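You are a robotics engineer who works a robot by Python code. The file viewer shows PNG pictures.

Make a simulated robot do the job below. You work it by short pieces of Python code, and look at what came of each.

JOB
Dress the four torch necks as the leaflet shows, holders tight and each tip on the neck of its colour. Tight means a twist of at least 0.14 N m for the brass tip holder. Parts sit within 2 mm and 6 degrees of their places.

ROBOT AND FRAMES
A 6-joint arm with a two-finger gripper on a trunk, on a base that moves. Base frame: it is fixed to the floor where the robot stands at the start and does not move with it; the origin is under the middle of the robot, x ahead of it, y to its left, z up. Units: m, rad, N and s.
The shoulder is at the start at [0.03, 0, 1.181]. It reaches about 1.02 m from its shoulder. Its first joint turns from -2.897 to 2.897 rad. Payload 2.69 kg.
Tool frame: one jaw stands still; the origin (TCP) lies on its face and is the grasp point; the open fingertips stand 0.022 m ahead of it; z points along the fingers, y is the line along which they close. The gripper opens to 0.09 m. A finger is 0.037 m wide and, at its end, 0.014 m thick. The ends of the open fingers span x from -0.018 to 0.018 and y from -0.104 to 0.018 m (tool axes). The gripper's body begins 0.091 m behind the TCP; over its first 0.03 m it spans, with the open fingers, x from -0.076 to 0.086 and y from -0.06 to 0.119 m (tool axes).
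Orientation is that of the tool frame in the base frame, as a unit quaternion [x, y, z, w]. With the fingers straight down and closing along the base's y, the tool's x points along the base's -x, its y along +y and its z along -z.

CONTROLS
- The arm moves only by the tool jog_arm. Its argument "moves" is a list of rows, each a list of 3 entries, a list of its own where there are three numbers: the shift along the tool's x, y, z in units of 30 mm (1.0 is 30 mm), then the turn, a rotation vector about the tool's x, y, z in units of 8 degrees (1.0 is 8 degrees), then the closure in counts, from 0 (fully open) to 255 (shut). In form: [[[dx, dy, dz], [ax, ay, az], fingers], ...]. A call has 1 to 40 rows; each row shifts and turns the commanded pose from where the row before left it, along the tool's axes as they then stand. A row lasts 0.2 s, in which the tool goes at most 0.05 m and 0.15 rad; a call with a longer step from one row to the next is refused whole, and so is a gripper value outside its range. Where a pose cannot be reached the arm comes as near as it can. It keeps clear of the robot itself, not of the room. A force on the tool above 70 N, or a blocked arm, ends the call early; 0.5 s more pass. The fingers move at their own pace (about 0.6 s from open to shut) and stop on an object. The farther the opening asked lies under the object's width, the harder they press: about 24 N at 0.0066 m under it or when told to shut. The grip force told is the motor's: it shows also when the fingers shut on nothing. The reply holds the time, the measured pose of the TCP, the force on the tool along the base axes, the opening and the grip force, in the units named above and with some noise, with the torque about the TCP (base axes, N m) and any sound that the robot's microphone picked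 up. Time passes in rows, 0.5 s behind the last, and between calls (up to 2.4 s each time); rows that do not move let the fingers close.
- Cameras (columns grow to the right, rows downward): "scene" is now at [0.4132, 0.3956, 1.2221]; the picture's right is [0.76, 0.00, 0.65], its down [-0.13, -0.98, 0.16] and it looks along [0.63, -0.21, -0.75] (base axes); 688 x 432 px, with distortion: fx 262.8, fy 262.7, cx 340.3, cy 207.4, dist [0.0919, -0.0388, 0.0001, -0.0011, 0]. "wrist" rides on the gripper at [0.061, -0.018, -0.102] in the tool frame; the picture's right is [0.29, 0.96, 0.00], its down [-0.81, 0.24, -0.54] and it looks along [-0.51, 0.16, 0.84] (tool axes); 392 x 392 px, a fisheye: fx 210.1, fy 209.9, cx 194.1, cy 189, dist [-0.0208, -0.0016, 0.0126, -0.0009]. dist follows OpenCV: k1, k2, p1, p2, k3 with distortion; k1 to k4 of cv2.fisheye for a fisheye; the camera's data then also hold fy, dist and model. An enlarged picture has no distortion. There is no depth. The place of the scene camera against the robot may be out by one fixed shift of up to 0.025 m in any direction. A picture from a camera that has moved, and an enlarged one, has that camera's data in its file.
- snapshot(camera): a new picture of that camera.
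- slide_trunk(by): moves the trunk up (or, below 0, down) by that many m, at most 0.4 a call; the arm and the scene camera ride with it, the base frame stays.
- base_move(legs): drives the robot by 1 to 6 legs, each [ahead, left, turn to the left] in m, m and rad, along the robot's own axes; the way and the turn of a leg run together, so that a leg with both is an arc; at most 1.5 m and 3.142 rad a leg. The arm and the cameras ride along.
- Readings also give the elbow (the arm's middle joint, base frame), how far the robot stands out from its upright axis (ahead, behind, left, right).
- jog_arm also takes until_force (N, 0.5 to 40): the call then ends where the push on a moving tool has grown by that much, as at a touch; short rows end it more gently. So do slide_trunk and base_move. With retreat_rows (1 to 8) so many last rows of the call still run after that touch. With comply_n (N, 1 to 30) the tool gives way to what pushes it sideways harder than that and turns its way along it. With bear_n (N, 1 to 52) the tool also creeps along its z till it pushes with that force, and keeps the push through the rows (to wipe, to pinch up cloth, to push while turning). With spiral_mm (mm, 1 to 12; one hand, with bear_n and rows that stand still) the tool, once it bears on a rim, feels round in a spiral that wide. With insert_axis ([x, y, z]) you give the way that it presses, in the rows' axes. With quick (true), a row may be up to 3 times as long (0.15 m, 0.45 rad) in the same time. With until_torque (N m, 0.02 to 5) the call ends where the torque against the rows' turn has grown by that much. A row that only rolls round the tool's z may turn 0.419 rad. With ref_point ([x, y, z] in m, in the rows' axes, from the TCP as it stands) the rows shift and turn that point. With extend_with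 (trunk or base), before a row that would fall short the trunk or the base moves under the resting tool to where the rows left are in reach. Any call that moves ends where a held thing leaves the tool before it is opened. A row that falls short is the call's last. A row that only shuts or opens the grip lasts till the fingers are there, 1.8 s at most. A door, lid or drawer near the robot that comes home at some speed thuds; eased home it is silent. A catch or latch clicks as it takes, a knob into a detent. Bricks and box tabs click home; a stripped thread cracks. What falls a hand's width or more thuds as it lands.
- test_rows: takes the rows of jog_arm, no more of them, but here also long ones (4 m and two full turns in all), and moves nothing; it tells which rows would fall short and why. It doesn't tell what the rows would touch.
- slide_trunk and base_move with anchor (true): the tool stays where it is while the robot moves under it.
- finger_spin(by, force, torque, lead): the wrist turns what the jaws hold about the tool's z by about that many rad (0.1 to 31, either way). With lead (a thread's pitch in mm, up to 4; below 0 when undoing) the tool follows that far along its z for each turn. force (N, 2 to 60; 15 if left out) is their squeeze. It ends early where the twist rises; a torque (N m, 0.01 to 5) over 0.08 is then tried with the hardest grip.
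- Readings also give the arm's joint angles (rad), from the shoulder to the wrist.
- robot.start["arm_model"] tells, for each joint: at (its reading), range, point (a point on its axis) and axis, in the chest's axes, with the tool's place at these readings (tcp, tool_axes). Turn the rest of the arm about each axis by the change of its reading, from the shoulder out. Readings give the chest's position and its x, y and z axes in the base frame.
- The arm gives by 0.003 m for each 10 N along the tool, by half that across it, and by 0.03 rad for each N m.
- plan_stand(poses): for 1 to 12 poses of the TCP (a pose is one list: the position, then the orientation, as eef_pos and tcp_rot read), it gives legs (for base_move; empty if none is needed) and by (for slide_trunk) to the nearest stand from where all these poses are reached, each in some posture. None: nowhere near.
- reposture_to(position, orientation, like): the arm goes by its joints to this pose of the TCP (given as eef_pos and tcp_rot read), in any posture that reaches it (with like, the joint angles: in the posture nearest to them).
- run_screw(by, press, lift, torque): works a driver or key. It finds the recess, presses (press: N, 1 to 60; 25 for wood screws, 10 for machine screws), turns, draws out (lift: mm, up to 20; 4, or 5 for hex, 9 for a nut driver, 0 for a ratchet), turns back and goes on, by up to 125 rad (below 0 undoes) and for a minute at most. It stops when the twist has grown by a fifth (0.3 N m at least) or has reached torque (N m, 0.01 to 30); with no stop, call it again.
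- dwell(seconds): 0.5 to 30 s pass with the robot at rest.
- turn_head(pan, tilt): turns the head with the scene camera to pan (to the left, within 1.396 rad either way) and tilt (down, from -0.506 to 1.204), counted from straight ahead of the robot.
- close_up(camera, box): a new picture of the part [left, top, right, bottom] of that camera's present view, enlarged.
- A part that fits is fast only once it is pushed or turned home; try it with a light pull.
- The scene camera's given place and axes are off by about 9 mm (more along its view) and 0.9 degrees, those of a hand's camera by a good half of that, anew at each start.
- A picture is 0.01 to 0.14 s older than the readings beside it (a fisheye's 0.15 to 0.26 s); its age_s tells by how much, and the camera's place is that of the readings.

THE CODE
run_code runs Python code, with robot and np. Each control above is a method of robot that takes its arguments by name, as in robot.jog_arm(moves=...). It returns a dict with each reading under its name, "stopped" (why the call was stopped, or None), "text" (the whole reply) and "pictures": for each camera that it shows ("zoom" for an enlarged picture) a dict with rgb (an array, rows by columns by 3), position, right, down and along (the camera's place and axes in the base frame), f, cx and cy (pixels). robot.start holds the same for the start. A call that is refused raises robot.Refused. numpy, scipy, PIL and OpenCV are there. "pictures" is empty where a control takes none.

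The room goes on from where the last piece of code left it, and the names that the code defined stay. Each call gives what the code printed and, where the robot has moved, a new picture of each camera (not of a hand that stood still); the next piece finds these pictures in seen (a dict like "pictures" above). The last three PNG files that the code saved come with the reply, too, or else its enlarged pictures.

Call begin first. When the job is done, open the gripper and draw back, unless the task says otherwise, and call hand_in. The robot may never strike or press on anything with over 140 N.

Request:
begin()

```text
The code runs in /workdir/runs/start0.
time_s: 0.0
eef_pos: [0.3284, 0.3074, 1.1575]
tcp_rot: [-0.001, 1.0, -0.001, 0.0]
contact_force: [-0.5, 0.5, -0.5]
torque: [0.02, 0.01, 0.05]
gripper_width: 0.0901
grasp_force: 0.1
joint angles: [-0.801, 0.138, 0.0, 2.035, 0.0, 0.967, 0.801]
elbow: [0.0994, 0.07, 1.5782]
trunk travel left (down, up): [-0.25, 0.29]
robot x, y, heading: [-0.0048, -0.0013, -0.001]
stands out: [0.417, 0.27, 0.428, 0.27]
chest position: [0.0026, 0.0016, 1.181]
chest axes: [[1.0, 0.0, -0.0016], [0.0, 1.0, -0.0013], [0.0016, 0.0013, 1.0]]
head pan, tilt: [-0.705, 0.206]
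at 0 s; pictures: scene, wrist
```

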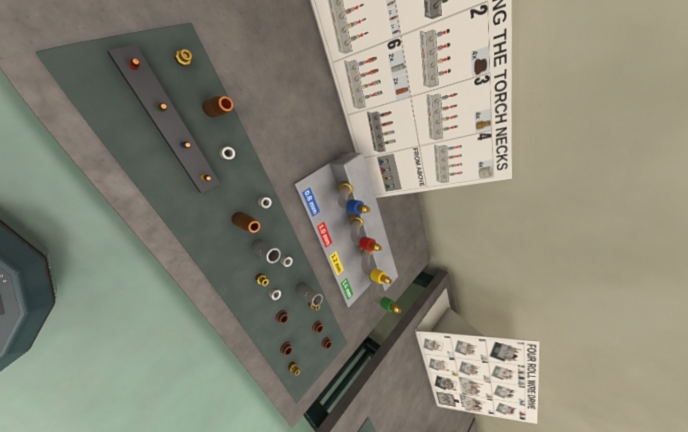

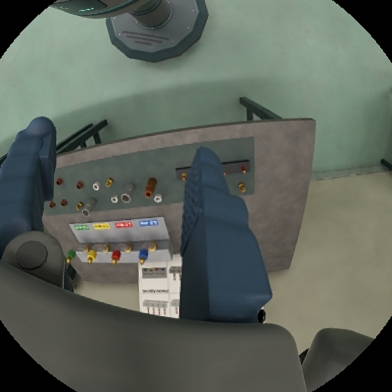

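```python
import json
for k,v in robot.start.items():
    if k!='pictures': print(k, ':', v)
for c,p in robot.start['pictures'].items():
    print(c, {k:(v if k!='rgb' else v.shape) for k,v in p.items()})
r=robot.close_up(camera='scene', box=[300,0,530,210])
print(r['text'])
print({k:(v if k!='rgb' else v.shape) for k,v in r['pictures']['zoom'].items()})
```

```text
stopped : None
text : time_s: 0.0
eef_pos: [0.3284, 0.3074, 1.1575]
tcp_rot: [-0.001, 1.0, -0.001, 0.0]
contact_force: [-0.5, 0.5, -0.5]
torque: [0.02, 0.01, 0.05]
gripper_width: 0.0901
grasp_force: 0.1
joint angles: [-0.801, 0.138, 0.0, 2.035, 0.0, 0.967, 0.801]
elbow: [0.0994, 0.07, 1.5782]
trunk travel left (down, up): [-0.25, 0.29]
robot x, y, heading: [-0.0048, -0.0013, -0.001]
stands out: [0.417, 0.27, 0.428, 0.27]
chest position: [0.0026, 0.0016, 1.181]
chest axes: [[1.0, 0.0, -0.0016], [0.0, 1.0, -0.0013], [0.0016, 0.0013, 1.0]]
head pan, tilt: [-0.705, 0.206]
time_s : 0.0
eef_pos : [0.3284, 0.3074, 1.1575]
tcp_rot : [-0.001, 1.0, -0.001, 0.0]
contact_force : [-0.5, 0.5, -0.5]
torque : [0.02, 0.01, 0.05]
gripper_width : 0.0901
grasp_force : 0.1
joint angles : [-0.801, 0.138, 0.0, 2.035, 0.0, 0.967, 0.801]
elbow : [0.0994, 0.07, 1.5782]
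trunk travel left (down, up) : [-0.25, 0.29]
robot x, y, heading : [-0.0048, -0.0013, -0.001]
stands out : [0.417, 0.27, 0.428, 0.27]
chest position : [0.0026, 0.0016, 1.181]
chest axes : [[1.0, 0.0, -0.0016], [0.0, 1.0, -0.0013], [0.0016, 0.0013, 1.0]]
head pan, tilt : [-0.705, 0.206]
arm_model : {'at': [-0.80041, 0.1384, 0.0, 2.03488, -0.00035, 0.96744, 0.80058], 'range': [[-2.86234, 2.86234], [-1.46608, 2.05949], [0.0, 0.0], [0.03491, 2.56563], [-2.86234, 2.86234], [-2.00713, 2.00713], [-3.00197, 3.00197]], 'point': [[0.0283, -0.0013, -0.1724], [0.0281, -0.0015, 0.0007], [0.0396, 0.0104, 0.1213], [0.0937, 0.0663, 0.3972], [0.1781, 0.1533, 0.3621], [0.3244, 0.304, 0.2182], [0.3246, 0.3041, 0.1482]], 'axis': [[0.0016, 0.0013, -1.0], [-0.7176, 0.6964, -0.0003], [0.0, 0.0, 0.0], [-0.7176, 0.6964, -0.0003], [0.5747, 0.5919, -0.5651], [-0.7178, 0.6962, -0.0006], [0.0024, 0.0015, -1.0]], 'slides': [False, False, False, False, False, False, False], 'tcp': [0.325, 0.3043, -0.0198], 'tool_axes': [[-1.0, -0.0001, -0.0024], [-0.0001, 1.0, 0.0015], [0.0024, 0.0015, -1.0]]}
scene {'position': array([0.4132, 0.3956, 1.2221]), 'right': array([7.621e-01, 7.000e-04, 6.475e-01]), 'down': array([-0.1324, -0.9787,  0.157 ]), 'along': array([ 0.6338, -0.2054, -0.7457]), 'f': 262.8, 'cx': 340.3, 'cy': 207.4, 'fy': 262.7, 'dist': array([ 0.0919, -0.0388,  0.0001, -0.0011,  0.    ]), 'model': 'radial', 'age_s': 0.037, 'rgb': (432, 688, 3)}
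wrist {'position': array([0.2673, 0.2884, 1.2602]), 'right': array([-0.2884,  0.9575, -0.0018]), 'down': array([0.8085, 0.2445, 0.5353]), 'along': array([ 0.513 ,  0.1529, -0.8447]), 'f': 210.1, 'cx': 194.1, 'cy': 189.0, 'fy': 209.9, 'dist': array([-0.0208, -0.0016,  0.0126, -0.0009]), 'model': 'fisheye', 'age_s': 0.247, 'rgb': (392, 392, 3)}
2.15 times; it has an f, cx and cy of its own
{'position': array([0.4132, 0.3956, 1.2221]), 'right': array([7.621e-01, 7.000e-04, 6.475e-01]), 'down': array([-0.1324, -0.9787,  0.157 ]), 'along': array([ 0.6338, -0.2054, -0.7457]), 'f': 563.8, 'cx': 190.1, 'cy': 427.5, 'age_s': 0.037, 'rgb': (433, 688, 3)}
at 0 s; pictures: 002_zoom.png
```

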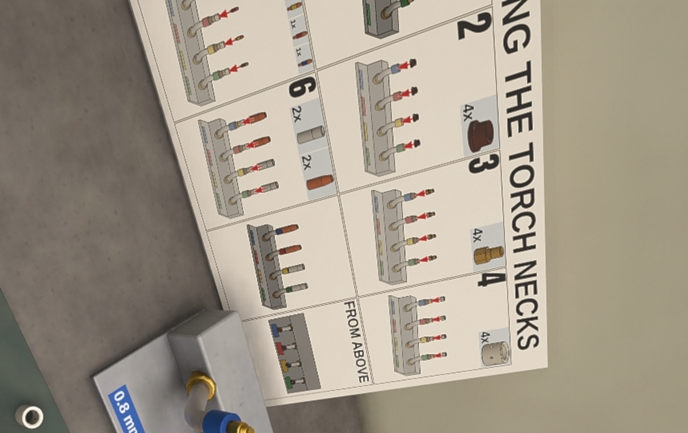

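```python
r=robot.turn_head(pan=-0.2, tilt=0.206)
print(r['text'])
for c,p in r['pictures'].items():
    print(c, {k:(v if k!='rgb' else v.shape) for k,v in p.items()})
```

```text
time_s: 1.3
eef_pos: [0.3285, 0.3076, 1.1572]
tcp_rot: [-0.001, 1.0, -0.001, 0.0]
contact_force: [-0.6, 0.4, 0.5]
torque: [0.03, 0.05, 0.0]
gripper_width: 0.0901
grasp_force: 0.1
joint angles: [-0.801, 0.14, 0.0, 2.033, 0.0, 0.969, 0.801]
elbow: [0.0977, 0.0674, 1.578]
trunk travel left (down, up): [-0.25, 0.29]
robot x, y, heading: [-0.0048, -0.0013, -0.001]
stands out: [0.39, 0.27, 0.428, 0.27]
chest position: [0.0026, 0.0016, 1.181]
chest axes: [[1.0, 0.0, -0.0016], [0.0, 1.0, -0.0013], [0.0016, 0.0013, 1.0]]
head pan, tilt: [-0.202, 0.206]
at 1 s; pictures: scene, wrist
```

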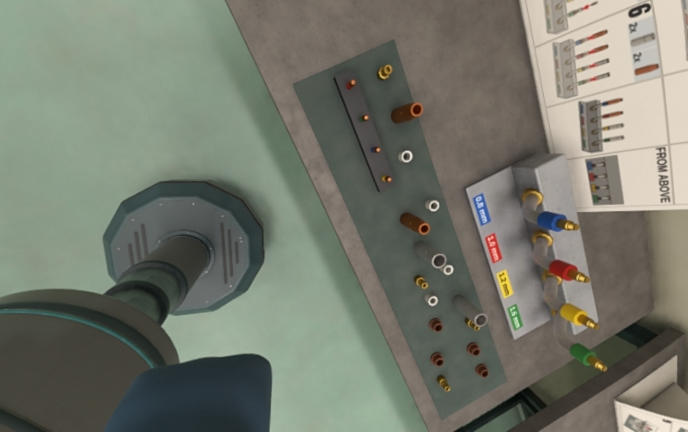

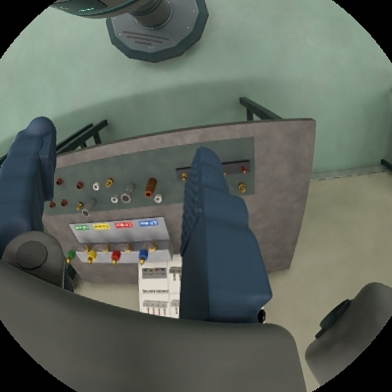

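```python
for c,p in seen.items():
    print(c, {k:(v if k!='rgb' else v.shape) for k,v in p.items()})
import os
print(os.listdir('.'))
```

```text
scene {'position': array([0.3553, 0.3958, 1.1934]), 'right': array([9.798e-01, 5.000e-04, 1.997e-01]), 'down': array([-0.0407, -0.9784,  0.2025]), 'along': array([ 0.1955, -0.2066, -0.9587]), 'f': 262.8, 'cx': 340.3, 'cy': 207.4, 'fy': 262.7, 'dist': array([ 0.0919, -0.0388,  0.0001, -0.0011,  0.    ]), 'model': 'radial', 'age_s': 0.046, 'rgb': (432, 688, 3)}
wrist {'position': array([0.2676, 0.2886, 1.26  ]), 'right': array([-0.2884,  0.9575, -0.0025]), 'down': array([0.809 , 0.2451, 0.5343]), 'along': array([ 0.5122,  0.1521, -0.8453]), 'f': 210.1, 'cx': 194.1, 'cy': 189.0, 'fy': 209.9, 'dist': array([-0.0208, -0.0016,  0.0126, -0.0009]), 'model': 'fisheye', 'age_s': 0.223, 'rgb': (392, 392, 3)}
['now.json', '.link', '.new', '.mark', '.shown', 'printed.txt', 'pics']
at 1 s; pictures: none, as the robot has not moved
```

```python
from PIL import Image
import cv2
def info(p): return {k:(np.round(v,4).tolist() if k not in('rgb','model') else '') for k,v in p.items()}
r=robot.turn_head(pan=-0.95, tilt=-0.25)
print(r['text'])
p=robot.snapshot(camera='scene')['pictures']['scene']; print(info(p))
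```

```text
time_s: 2.8
eef_pos: [0.3285, 0.3076, 1.1572]
tcp_rot: [-0.001, 1.0, -0.001, 0.0]
contact_force: [-1.0, -0.2, 0.1]
torque: [0.02, 0.03, -0.01]
gripper_width: 0.0901
grasp_force: 0.1
joint angles: [-0.801, 0.14, 0.0, 2.033, 0.0, 0.969, 0.801]
elbow: [0.0977, 0.0674, 1.578]
trunk travel left (down, up): [-0.25, 0.29]
robot x, y, heading: [-0.0048, -0.0013, -0.001]
stands out: [0.42, 0.27, 0.468, 0.27]
chest position: [0.0026, 0.0016, 1.181]
chest axes: [[1.0, 0.0, -0.0016], [0.0, 1.0, -0.0013], [0.0016, 0.0013, 1.0]]
head pan, tilt: [-0.946, -0.248]
{'position': [0.4247, 0.4532, 1.2519], 'right': [0.5858, 0.0017, 0.8105], 'down': [0.1989, -0.9697, -0.1417], 'along': [0.7857, 0.2442, -0.5684], 'f': 262.8, 'cx': 340.3, 'cy': 207.4, 'fy': 262.7, 'dist': [0.0919, -0.0388, 0.0001, -0.0011, 0.0], 'model': '', 'age_s': 0.049, 'rgb': ''}
at 3 s; pictures: scene, wrist
```

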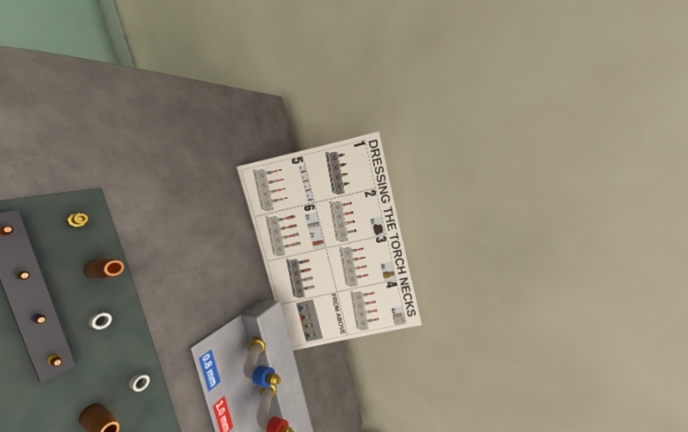

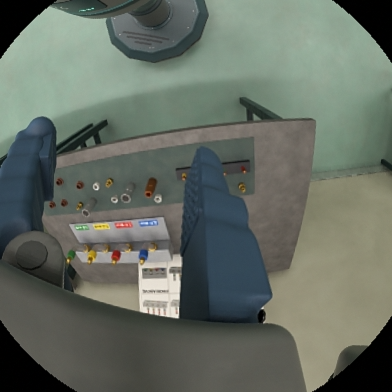

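```python
def zoom(cam, box):
    return robot.close_up(camera=cam, box=[int(b) for b in box])['pictures']['zoom']
def save(img, name, rot=0, scale=1):
    a=np.rot90(img, rot)
    im=Image.fromarray(np.ascontiguousarray(a))
    if scale!=1: im=im.resize((int(im.width*scale),int(im.height*scale)), Image.LANCZOS)
    im.save(name)
z=zoom('scene',[230,125,430,355]); print(z['rgb'].shape, z['f'])
save(z['rgb'],'a.png',1,2)
z=zoom('scene',[300,130,415,240]); print(z['rgb'].shape, z['f'])
save(z['rgb'],'b.png',1,2)
z=zoom('scene',[310,225,425,335]); print(z['rgb'].shape, z['f'])
save(z['rgb'],'c.png',1,2)
```

```text
(433, 688, 3) 504.1
(433, 688, 3) 1040.4
(433, 688, 3) 1056.2
at 3 s; pictures: a.png, b.png, c.png
```

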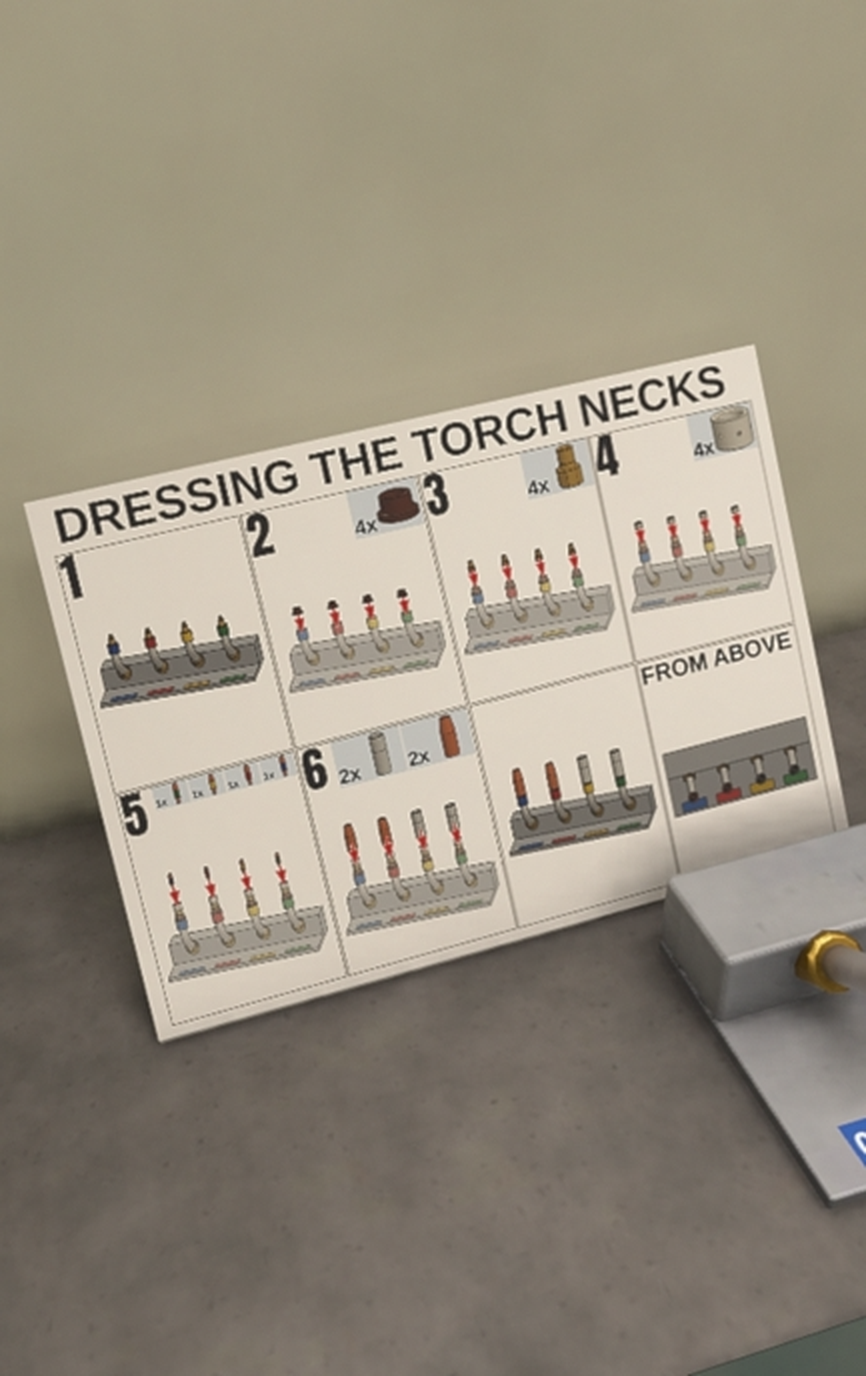

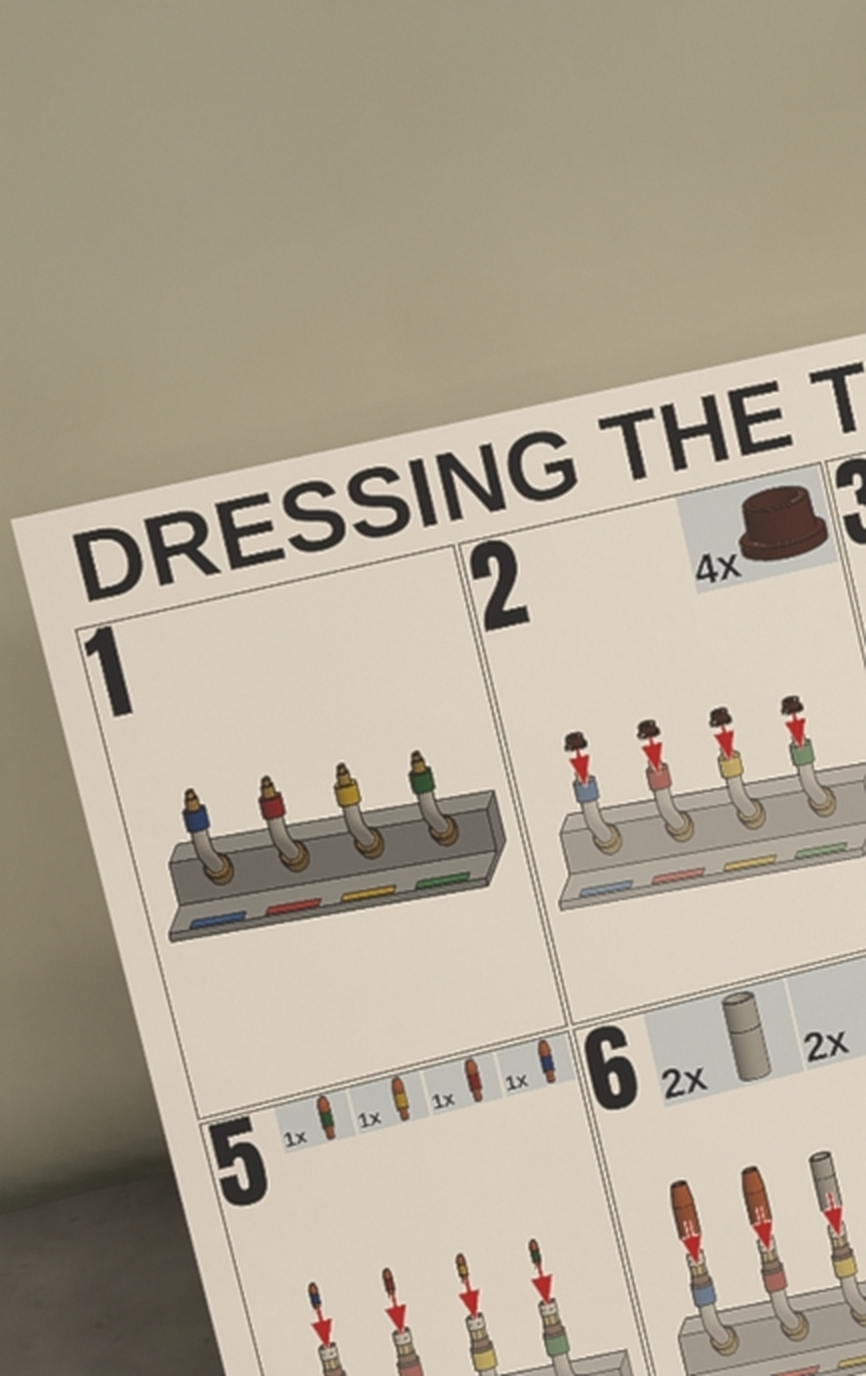

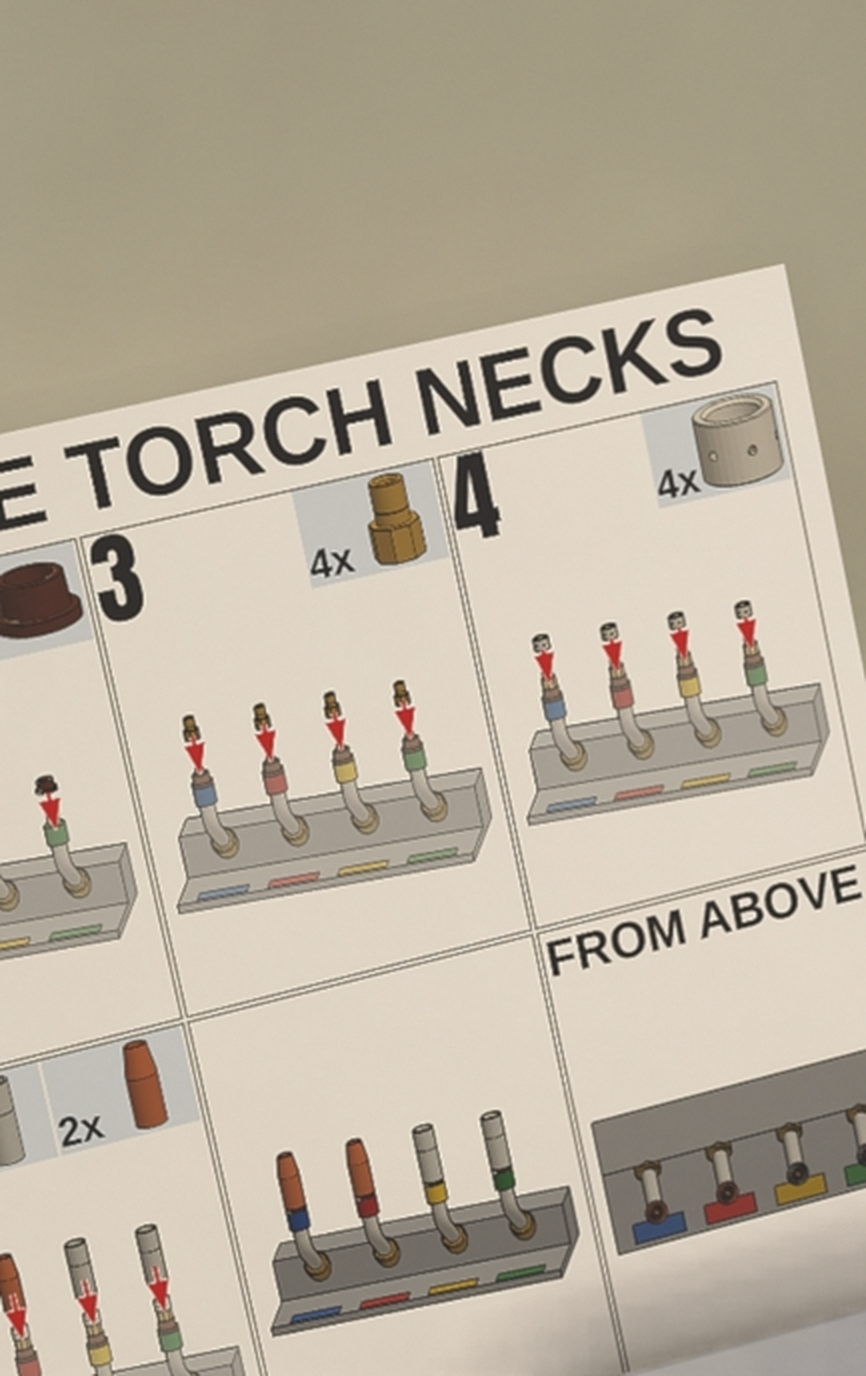

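```python
z=zoom('scene',[240,152,330,222]); print(z['rgb'].shape, z['f'])
save(z['rgb'],'a.png',1,1.6)
z=zoom('scene',[255,205,345,275]); print(z['rgb'].shape, z['f'])
save(z['rgb'],'b.png',1,1.6)
z=zoom('scene',[335,255,425,330]); print(z['rgb'].shape, z['f'])
save(z['rgb'],'c.png',1,1.6)
```

```text
(433, 688, 3) 1631.3
(433, 688, 3) 1635.4
(433, 688, 3) 1550.7
at 3 s; pictures: a.png, b.png, c.png
```

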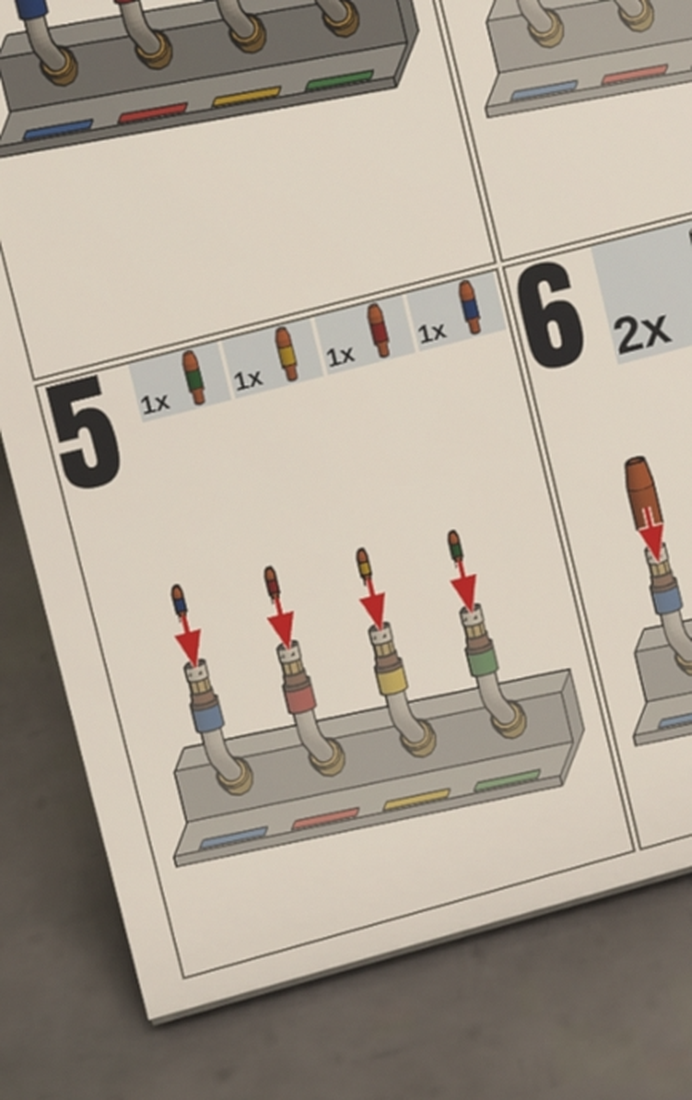

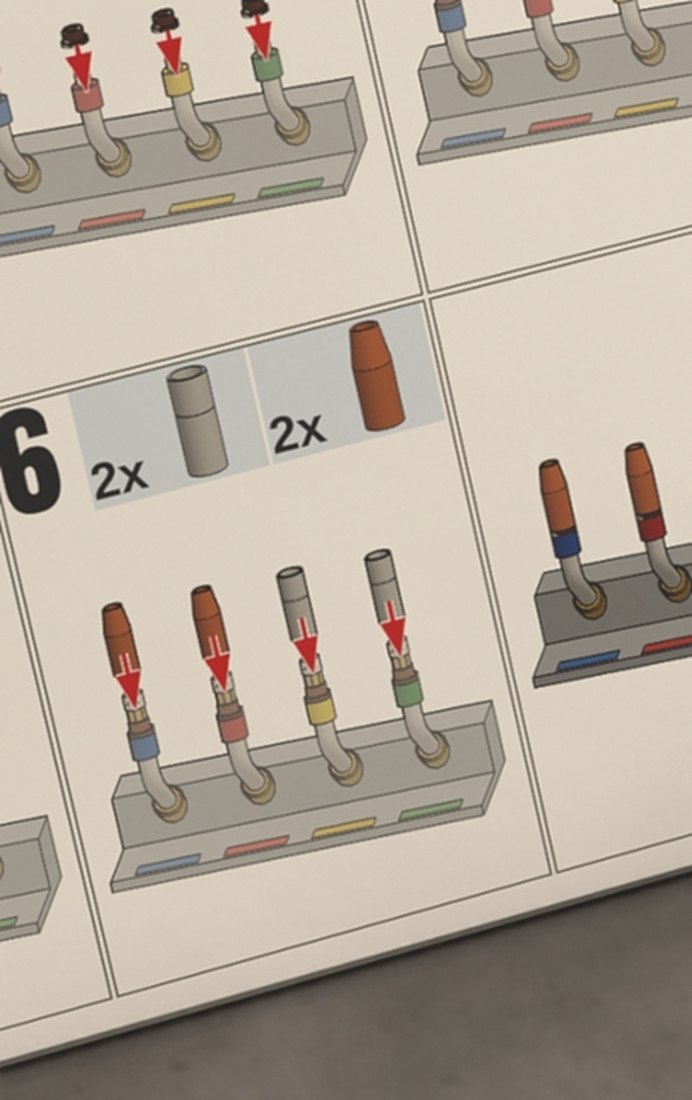

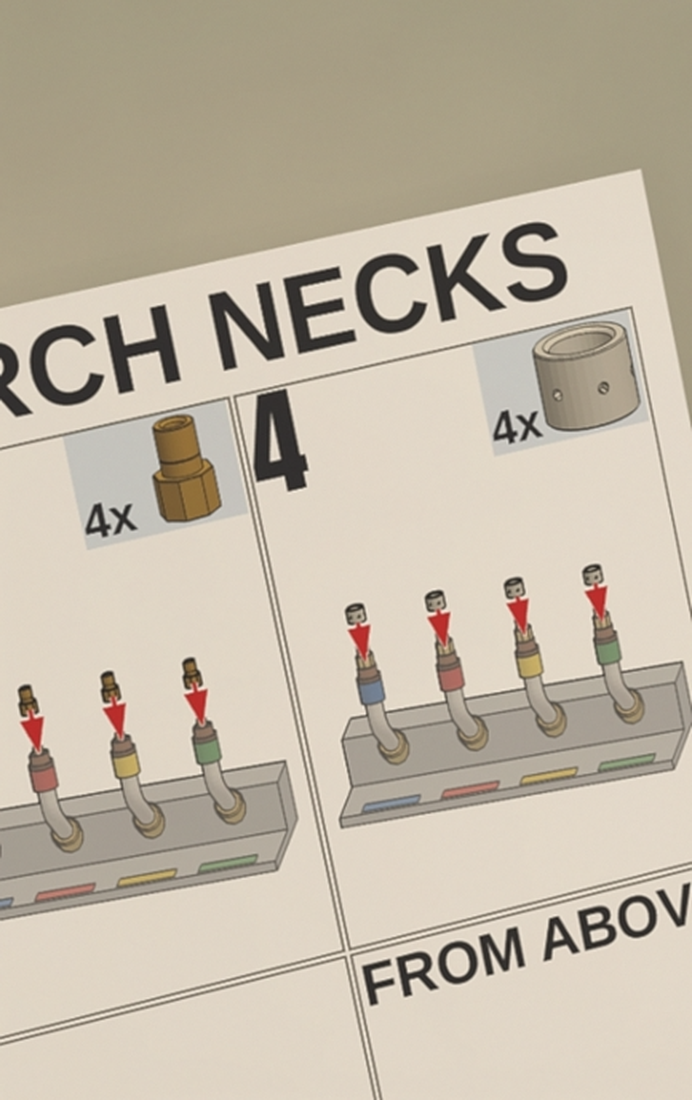

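```python
r=robot.turn_head(pan=-0.4, tilt=0.25)
S1=robot.snapshot(camera='scene')['pictures']['scene']; print(info(S1))
save(S1['rgb'],'a.png',0,2)
```

```text
{'position': [0.3795, 0.39, 1.2011], 'right': [0.9223, 0.0009, 0.3866], 'down': [-0.0959, -0.9682, 0.2311], 'along': [0.3745, -0.2502, -0.8928], 'f': 262.8, 'cx': 340.3, 'cy': 207.4, 'fy': 262.7, 'dist': [0.0919, -0.0388, 0.0001, -0.0011, 0.0], 'model': '', 'age_s': 0.022, 'rgb': ''}
at 4 s; pictures: scene, wrist, a.png
```

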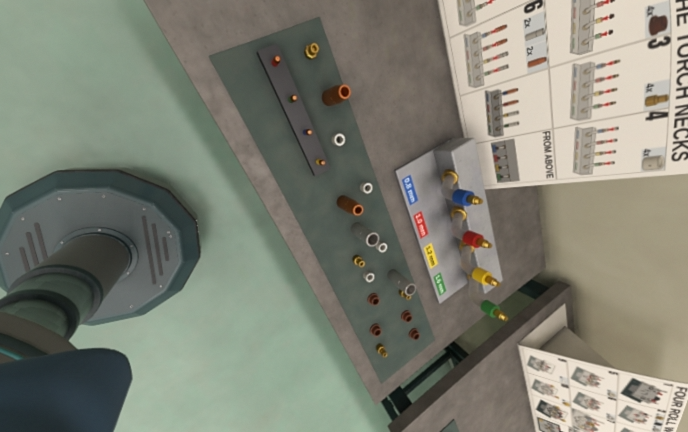

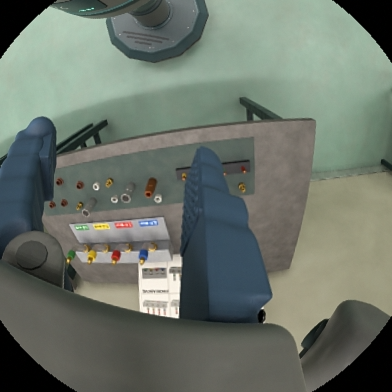

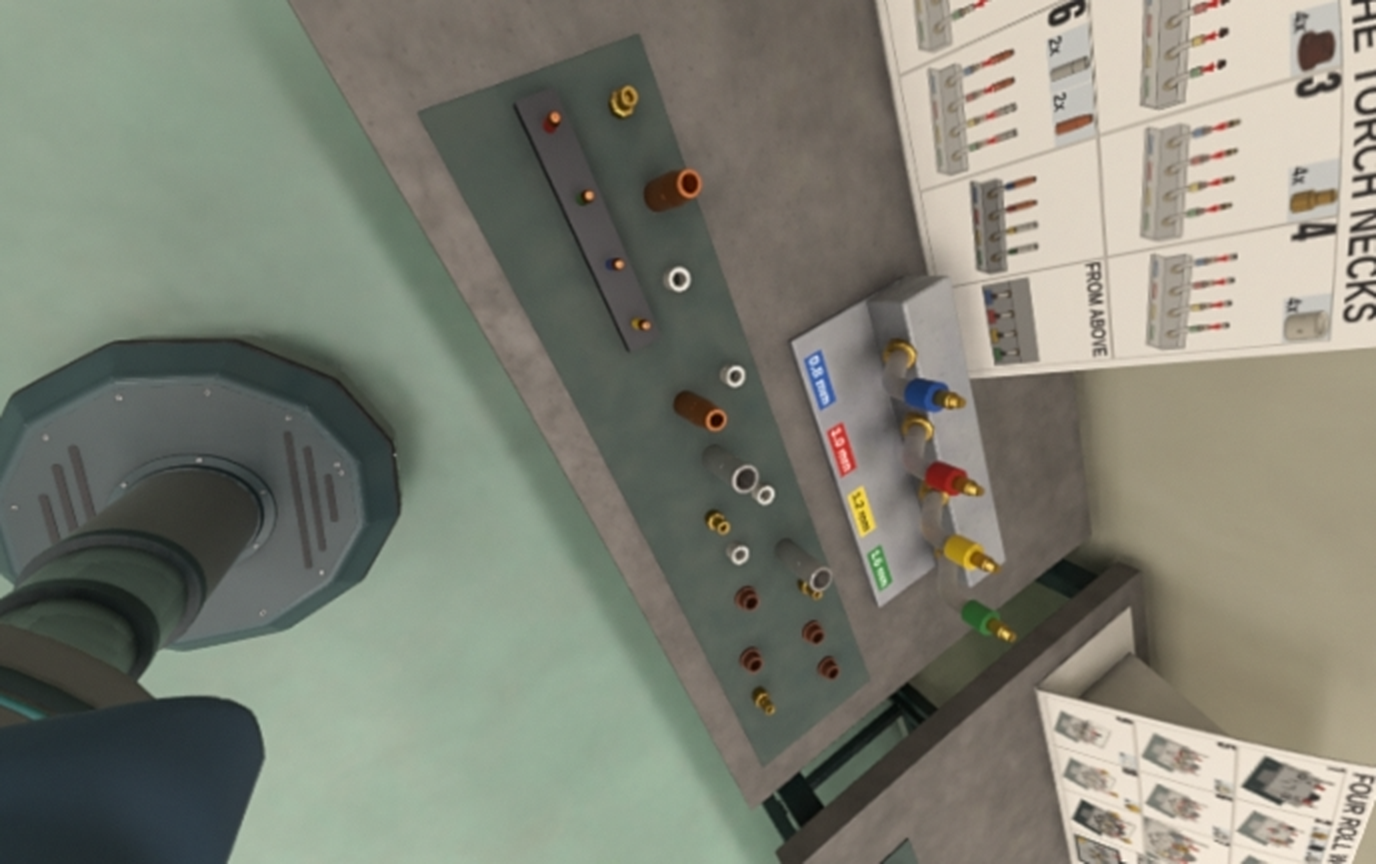

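```python
Z1=zoom('scene',[390,140,530,330]); save(Z1['rgb'],'a.png',0,2); print(info(Z1))
Z2=zoom('scene',[320,180,450,370]); save(Z2['rgb'],'b.png',0,2); print(info(Z2))
Z3=zoom('scene',[240,30,380,200]); save(Z3['rgb'],'c.png',0,2); print(info(Z3))
```

```text
{'position': [0.3795, 0.39, 1.2011], 'right': [0.9223, 0.0009, 0.3866], 'down': [-0.0959, -0.9682, 0.2311], 'along': [0.3745, -0.2502, -0.8928], 'f': 608.3, 'cx': 75.1, 'cy': 154.6, 'age_s': 0.022, 'rgb': ''}
{'position': [0.3795, 0.39, 1.2011], 'right': [0.9223, 0.0009, 0.3866], 'down': [-0.0959, -0.9682, 0.2311], 'along': [0.3745, -0.2502, -0.8928], 'f': 613.6, 'cx': 241.3, 'cy': 63.8, 'age_s': 0.022, 'rgb': ''}
{'position': [0.3795, 0.39, 1.2011], 'right': [0.9223, 0.0009, 0.3866], 'down': [-0.0959, -0.9682, 0.2311], 'along': [0.3745, -0.2502, -0.8928], 'f': 692.3, 'cx': 422.0, 'cy': 452.4, 'age_s': 0.022, 'rgb': ''}
at 4 s; pictures: a.png, b.png, c.png
```

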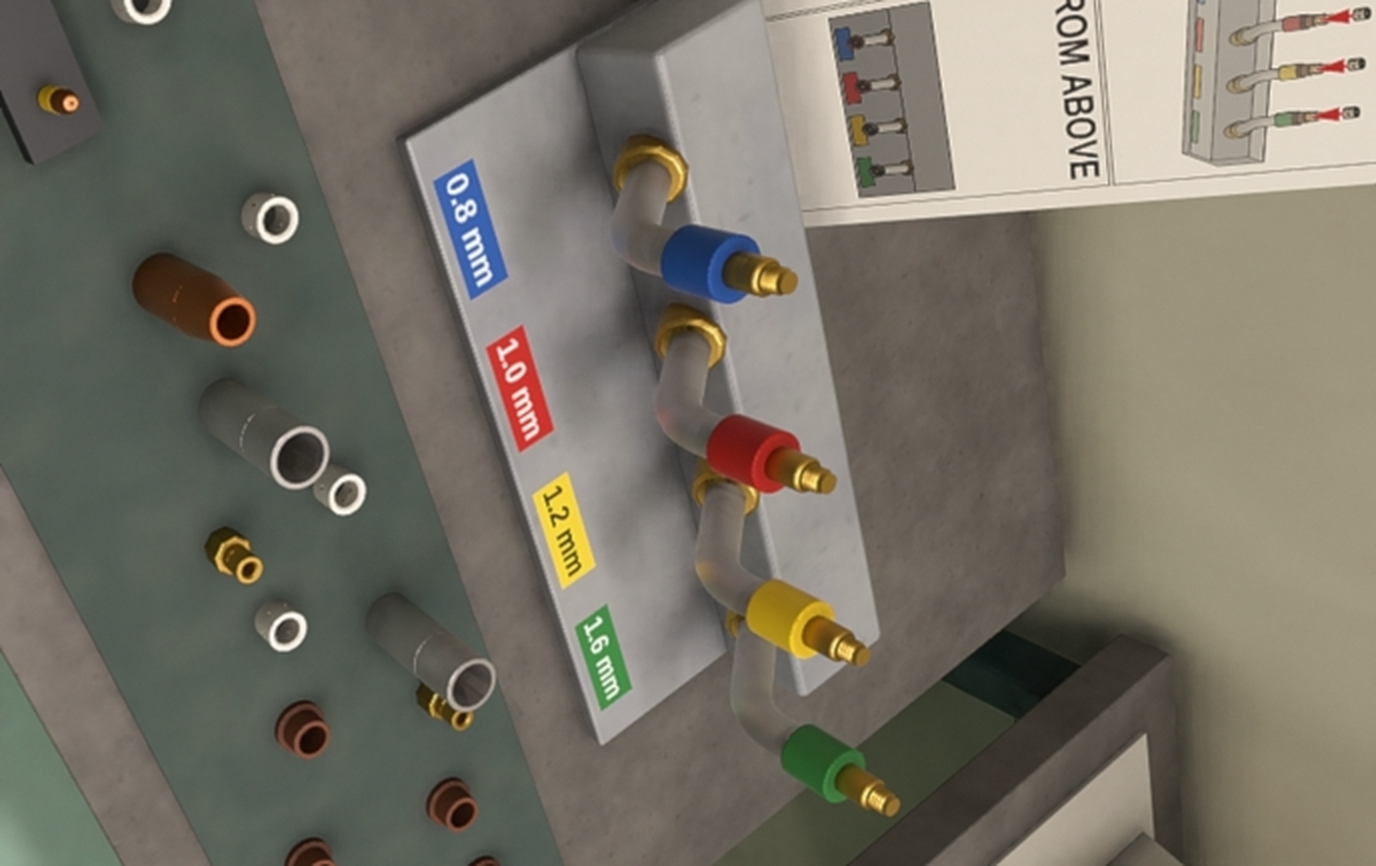

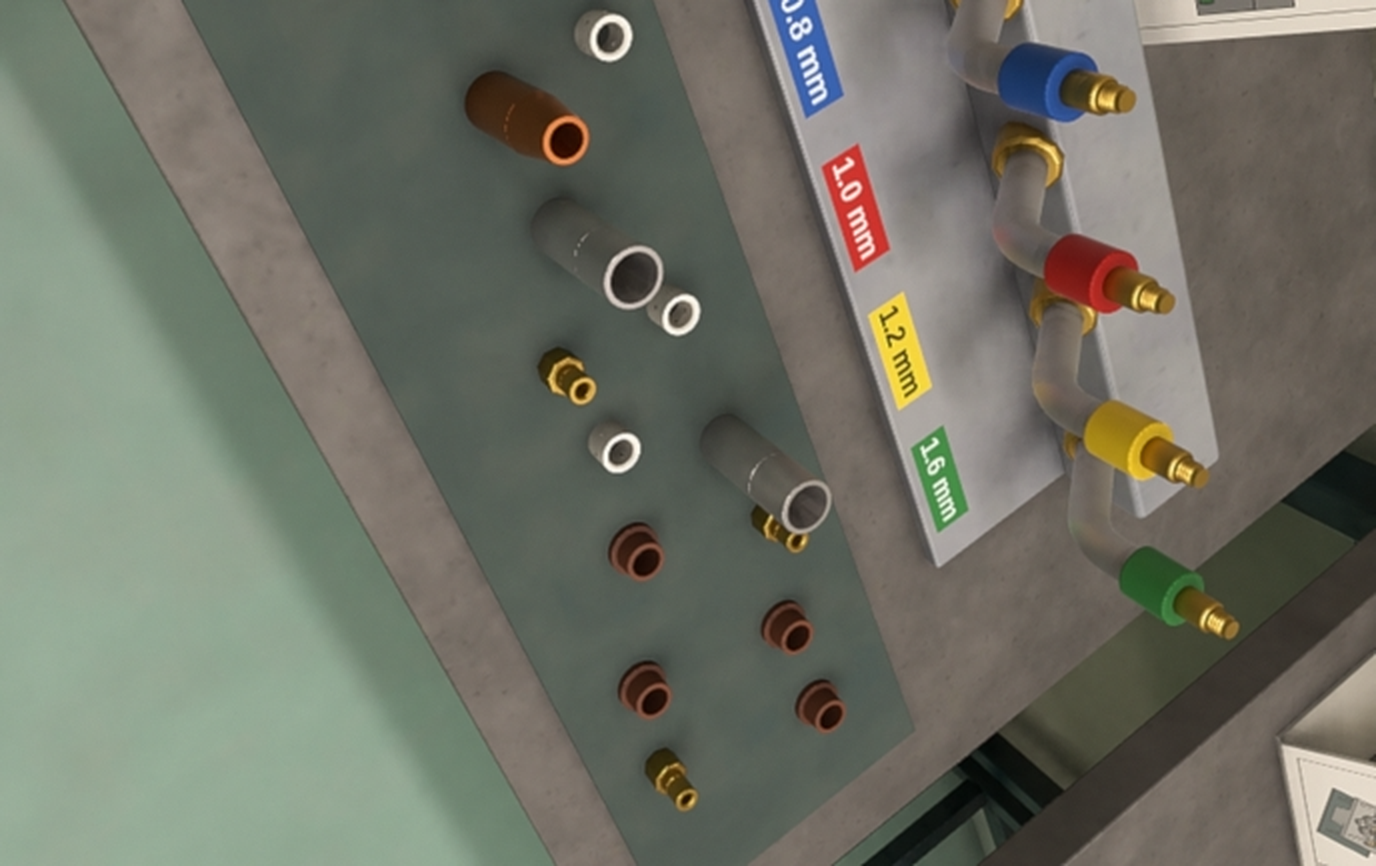

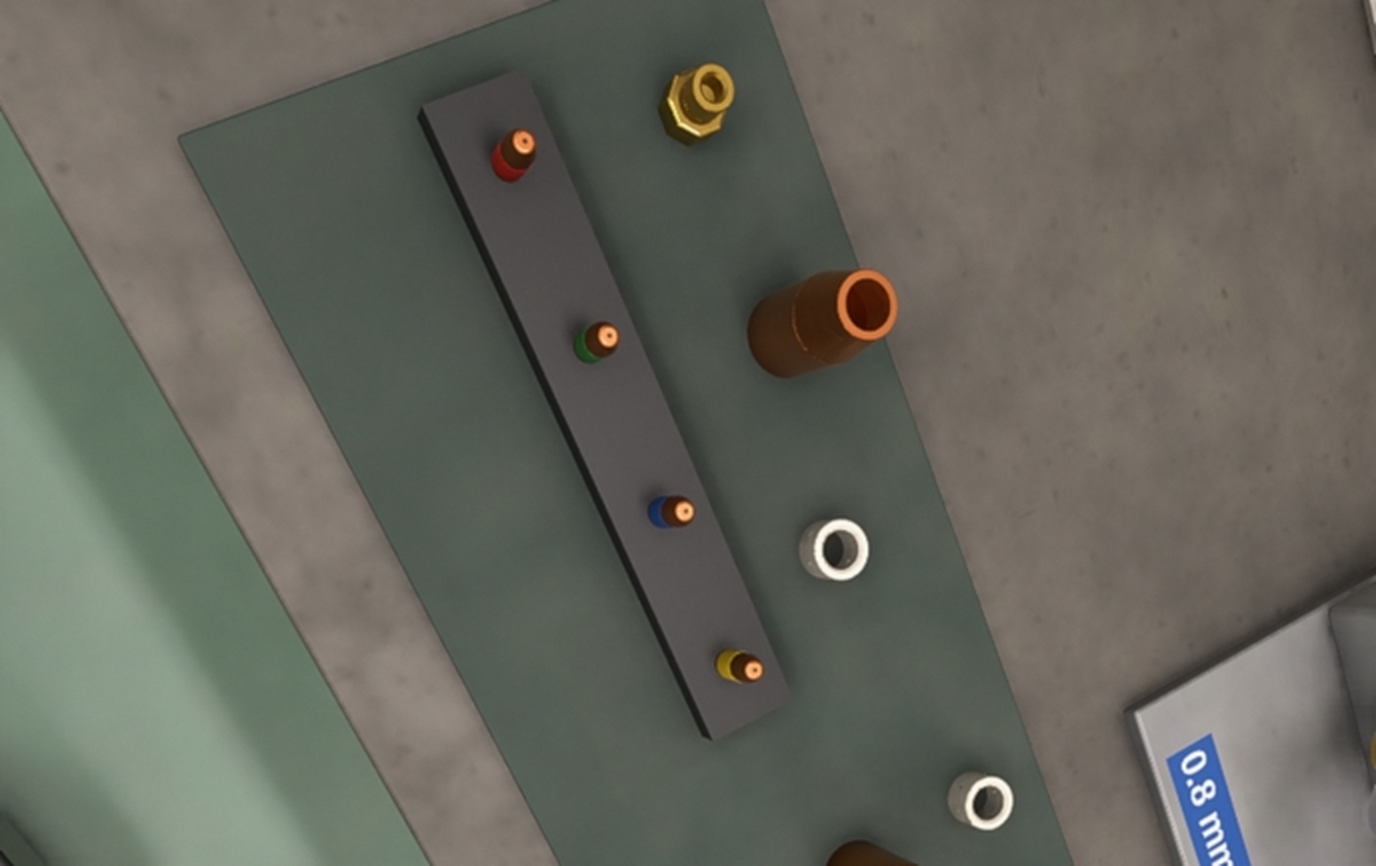

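```python
from scipy.spatial.transform import Rotation as Rot
from scipy.optimize import least_squares
np.set_printoptions(precision=4, suppress=True, linewidth=160)
def camR(p):  # columns right, down, along
    M=np.array([p['right'],p['down'],p['along']],float).T
    U,_,Vt=np.linalg.svd(M); return U@Vt
def pix2cam(p,uv):
    uv=np.array(uv,float).reshape(-1,1,2)
    K=np.array([[p['f'],0,p['cx']],[0,p.get('fy',p['f']),p['cy']],[0,0,1]])
    m=p.get('model')
    if m=='fisheye': xy=cv2.fisheye.undistortPoints(uv,K,np.array(p['dist'],float)).reshape(-1,2)
    elif m=='radial': xy=cv2.undistortPoints(uv,K,np.array(p['dist'],float)).reshape(-1,2)
    else: xy=((uv.reshape(-1,2)-[p['cx'],p['cy']])/p['f'])
    d=np.c_[xy,np.ones(len(xy))]; return d/np.linalg.norm(d,axis=1)[:,None]
def cam2pix(p,X):
    X=np.array(X,float).reshape(-1,3)
    K=np.array([[p['f'],0,p['cx']],[0,p.get('fy',p['f']),p['cy']],[0,0,1]])
    m=p.get('model')
    if m=='fisheye':
        r=np.hypot(X[:,0],X[:,1]); th=np.arctan2(r,X[:,2]); k=p['dist']
        td=th*(1+k[0]*th**2+k[1]*th**4+k[2]*th**6+k[3]*th**8)
        s=td/np.maximum(r,1e-12)
        return np.c_[K[0,0]*X[:,0]*s+K[0,2],K[1,1]*X[:,1]*s+K[1,2]]
    if m=='radial':
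        return cv2.projectPoints(X.reshape(-1,1,3),np.zeros(3),np.zeros(3),K,np.array(p['dist'],float))[0].reshape(-1,2)
    return X[:,:2]/X[:,2:]*p['f']+[p['cx'],p['cy']]
def ray(p,uv): return np.array(p['position']), (camR(p)@pix2cam(p,uv)[0])
def proj(p,X): return cam2pix(p,(np.array(X,float).reshape(-1,3)-p['position'])@camR(p))
def tri(rays):
    A=np.zeros((3,3));b=np.zeros(3)
    for o,d in rays:
        M=np.eye(3)-np.outer(d,d);A+=M;b+=M@o
    X=np.linalg.solve(A,b)
    return X,[np.linalg.norm(np.cross(X-o,d)) for o,d in rays]
def onz(p,uv,z):
    o,d=ray(p,uv); return o+d*(z-o[2])/d[2]
W0=robot.start['pictures']['wrist']
for n,a,b in [('holder far left',(312,49),(241,189)),('diff2',(367,188),(158,199)),('diff near',(370,277),(96,187)),('ins',(377,331),(59,182)),('blue top',(479,201),(143,263)),('green top',(505,318),(69,264)),('bench corner mat',(320,17),(254,194))]:
    print(n,*tri([ray(S1,a),ray(W0,b)]))
r=robot.jog_arm(moves=[[[0,0,-0.5],[0,0,0],0]])
print(r['text']); print({k:v for k,v in r.items() if k not in('text','pictures')})
for c,p in r['pictures'].items(): print(c,info(p))
```

```text
holder far left [0.5156 0.5063 0.7821] [np.float64(0.009575946296441252), np.float64(0.009575946296441208)]
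diff2 [0.6309 0.2924 0.7545] [np.float64(0.008450344952262209), np.float64(0.008450344952262202)]
diff near [0.6456 0.0952 0.7533] [np.float64(0.009218261318056626), np.float64(0.009218261318056607)]
ins [ 0.668  -0.0459  0.7527] [np.float64(0.008813090444348009), np.float64(0.00881309044434788)]
blue top [0.7599 0.2881 0.8982] [np.float64(0.006671921337211079), np.float64(0.006671921337210915)]
green top [0.8506 0.0526 0.9157] [np.float64(0.010802573933942121), np.float64(0.010802573933942093)]
bench corner mat [0.5362 0.5606 0.7555] [np.float64(0.005928299193485988), np.float64(0.0059282991934858885)]
time_s: 5.6
eef_pos: [0.3277, 0.3065, 1.1756]
tcp_rot: [-0.001, 1.0, -0.001, 0.0]
contact_force: [-0.4, 0.6, -0.3]
torque: [0.03, -0.04, 0.01]
gripper_width: 0.0901
grasp_force: 0.0
joint angles: [-0.801, 0.115, 0.0, 2.014, 0.0, 1.012, 0.801]
elbow: [0.0896, 0.0618, 1.5816]
joints allow a turn about the tool's z of: [2.094, -3.665]
trunk travel left (down, up): [-0.25, 0.29]
robot x, y, heading: [-0.0048, -0.0013, -0.001]
stands out: [0.402, 0.27, 0.425, 0.27]
chest position: [0.0026, 0.0016, 1.181]
chest axes: [[1.0, 0.0, -0.0016], [0.0, 1.0, -0.0012], [0.0016, 0.0012, 1.0]]
head pan, tilt: [-0.398, 0.251]
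{'stopped': None, 'time_s': 5.6, 'eef_pos': [0.3277, 0.3065, 1.1756], 'tcp_rot': [-0.001, 1.0, -0.001, 0.0], 'contact_force': [-0.4, 0.6, -0.3], 'torque': [0.03, -0.04, 0.01], 'gripper_width': 0.0901, 'grasp_force': 0.0, 'joint angles': [-0.801, 0.115, 0.0, 2.014, 0.0, 1.012, 0.801], 'elbow': [0.0896, 0.0618, 1.5816], "joints allow a turn about the tool's z of": [2.094, -3.665], 'trunk travel left (down, up)': [-0.25, 0.29], 'robot x, y, heading': [-0.0048, -0.0013, -0.001], 'stands out': [0.402, 0.27, 0.425, 0.27], 'chest position': [0.0026, 0.0016, 1.181], 'chest axes': [[1.0, 0.0, -0.0016], [0.0, 1.0, -0.0012], [0.0016, 0.0012, 1.0]], 'head pan, tilt': [-0.398, 0.251]}
at 6 s; pictures: scene, wrist
```

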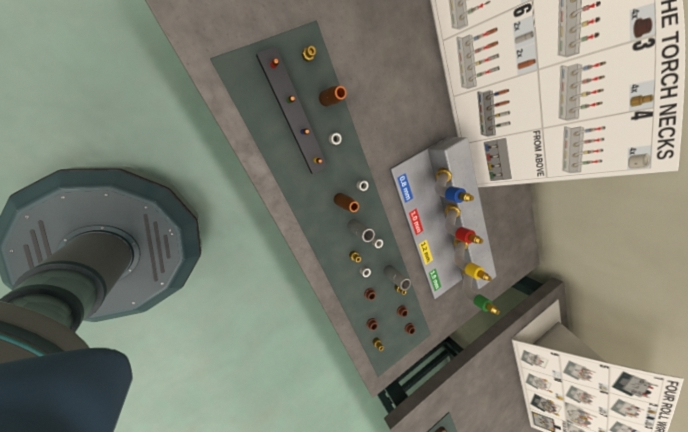

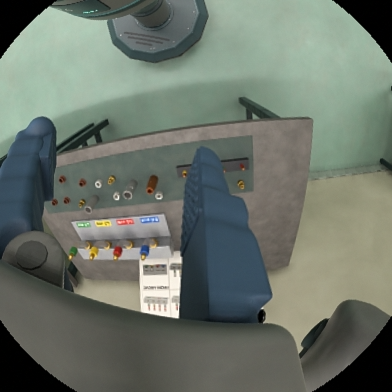

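```python
for c,p in seen.items(): print(c,info(p))
print(open('now.json').read()[:1500])
print(os.listdir('pics'))
```

```text
scene {'position': [0.378, 0.3884, 1.2183], 'right': [0.9223, 0.0008, 0.3865], 'down': [-0.096, -0.9682, 0.2311], 'along': [0.3744, -0.2502, -0.8929], 'f': 262.8, 'cx': 340.3, 'cy': 207.4, 'fy': 262.7, 'dist': [0.0919, -0.0388, 0.0001, -0.0011, 0.0], 'model': '', 'age_s': 0.054, 'rgb': ''}
wrist {'position': [0.2674, 0.2881, 1.2775], 'right': [-0.2897, 0.9572, -0.0002], 'down': [0.8095, 0.2451, 0.5336], 'along': [0.5108, 0.1544, -0.8457], 'f': 210.1, 'cx': 194.1, 'cy': 189.0, 'fy': 209.9, 'dist': [-0.0208, -0.0016, 0.0126, -0.0009], 'model': '', 'age_s': 0.231, 'rgb': ''}
{"scene": "pics/021_scene", "wrist": "pics/021_wrist"}
['011_zoom.png', '001_scene.png', '015_scene.json', '012_zoom.json', '016_wrist.json', '007_wrist.png', '013_zoom.json', '008_zoom.png', '000_scene.png', '017_zoom.json', '006_scene.png', '007_scene.png', '004_wrist.json', '007_wrist.json', '021_scene.png', '002_zoom.json', '021_wrist.json', '000_wrist.json', '018_zoom.png', '000_scene.json', '004_wrist.png', '001_wrist.json', '021_scene.json', '012_zoom.png', '011_zoom.json', '016_scene.png', '010_zoom.json', '001_wrist.png', '008_zoom.json', '009_zoom.png', '016_scene.json', '000_wrist.png', '015_scene.png', '006_scene.json', '007_scene.json', '018_zoom.json', '021_wrist.png', '004_scene.json', '016_wrist.png', '019_zoom.json', '004_scene.png', '010_zoom.png', '013_zoom.png', '017_zoom.png', '009_zoom.json', '002_zoom.png', '019_zoom.png', '001_scene.json']
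at 6 s; pictures: none, as the robot has not moved
```

```python
import time
for uv in [(145,0),(376,401.5),(209.5,56),(320,17),(381,383),(434,340),(396,171),(439,303)]:
    print(uv,onz(S1,uv,0.75))
print('wrist', [onz(W0,uv,0.75) for uv in [(315,119),(200,127),(100,145),(290,268)]])
print(robot.plan_stand(poses=[[0.515,0.506,0.78,0,1,0,0],[0.67,-0.08,0.78,0,1,0,0],[0.76,0.29,0.92,0,1,0,0],[0.85,0.05,0.92,0,1,0,0],[0.85,0.05,1.05,0,1,0,0]]))
```

```text
(145, 0) [0.3113 0.5497 0.75  ]
(376, 401.5) [ 0.6642 -0.2357  0.75  ]
(209.5, 56) [0.3744 0.4971 0.75  ]
(320, 17) [0.535  0.5679 0.75  ]
(381, 383) [ 0.6766 -0.1872  0.75  ]
(434, 340) [ 0.8325 -0.1174  0.75  ]
(396, 171) [0.691  0.3276 0.75  ]
(439, 303) [ 0.8386 -0.0118  0.75  ]
wrist [array([0.264, 0.632, 0.75 ]), array([0.3979, 0.3421, 0.75  ]), array([0.5147, 0.0912, 0.75  ]), array([0.8573, 0.9185, 0.75  ])]
{'stopped': None, 'text': 'legs: [[0.225, 0.0, 0.0]]\nby: 0.0', 'legs': [[0.225, 0.0, 0.0]], 'by': 0.0, 'pictures': {}}
at 6 s; pictures: scene, wrist
```

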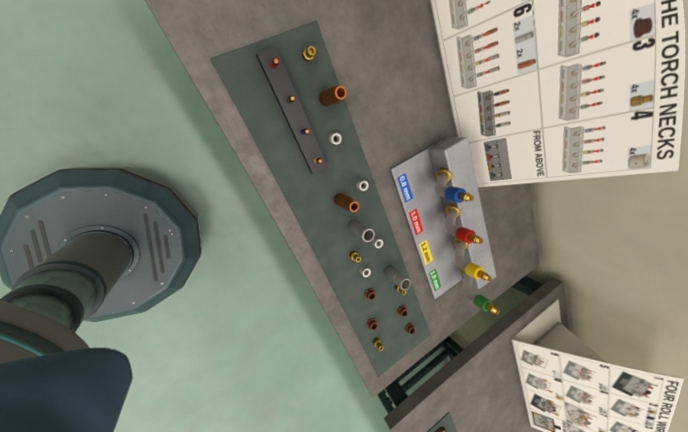

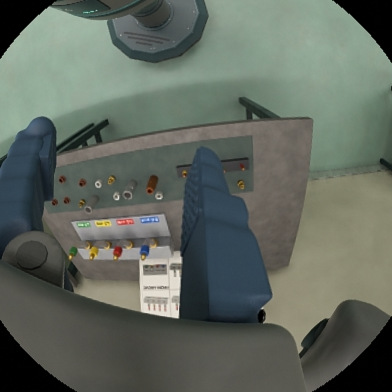

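```python
r=robot.base_move(legs=[[0.205,-0.015,0.0]])
print(r['text'])
```

```text
time_s: 7.6
eef_pos: [0.5327, 0.291, 1.1746]
tcp_rot: [-0.001, 1.0, -0.001, -0.001]
contact_force: [0.6, -0.1, -0.5]
torque: [0.01, 0.01, -0.02]
gripper_width: 0.0901
grasp_force: 0.1
joint angles: [-0.799, 0.117, 0.0, 2.012, 0.0, 1.012, 0.799]
elbow: [0.2949, 0.0483, 1.5781]
trunk travel left (down, up): [-0.25, 0.29]
robot x, y, heading: [0.2047, -0.0139, 0.004]
stands out: [0.403, 0.27, 0.425, 0.27]
chest position: [0.2077, -0.0129, 1.1812]
chest axes: [[1.0, 0.0, -0.002], [0.0, 1.0, -0.0013], [0.002, 0.0013, 1.0]]
head pan, tilt: [-0.398, 0.251]
at 8 s; pictures: scene, wrist
```

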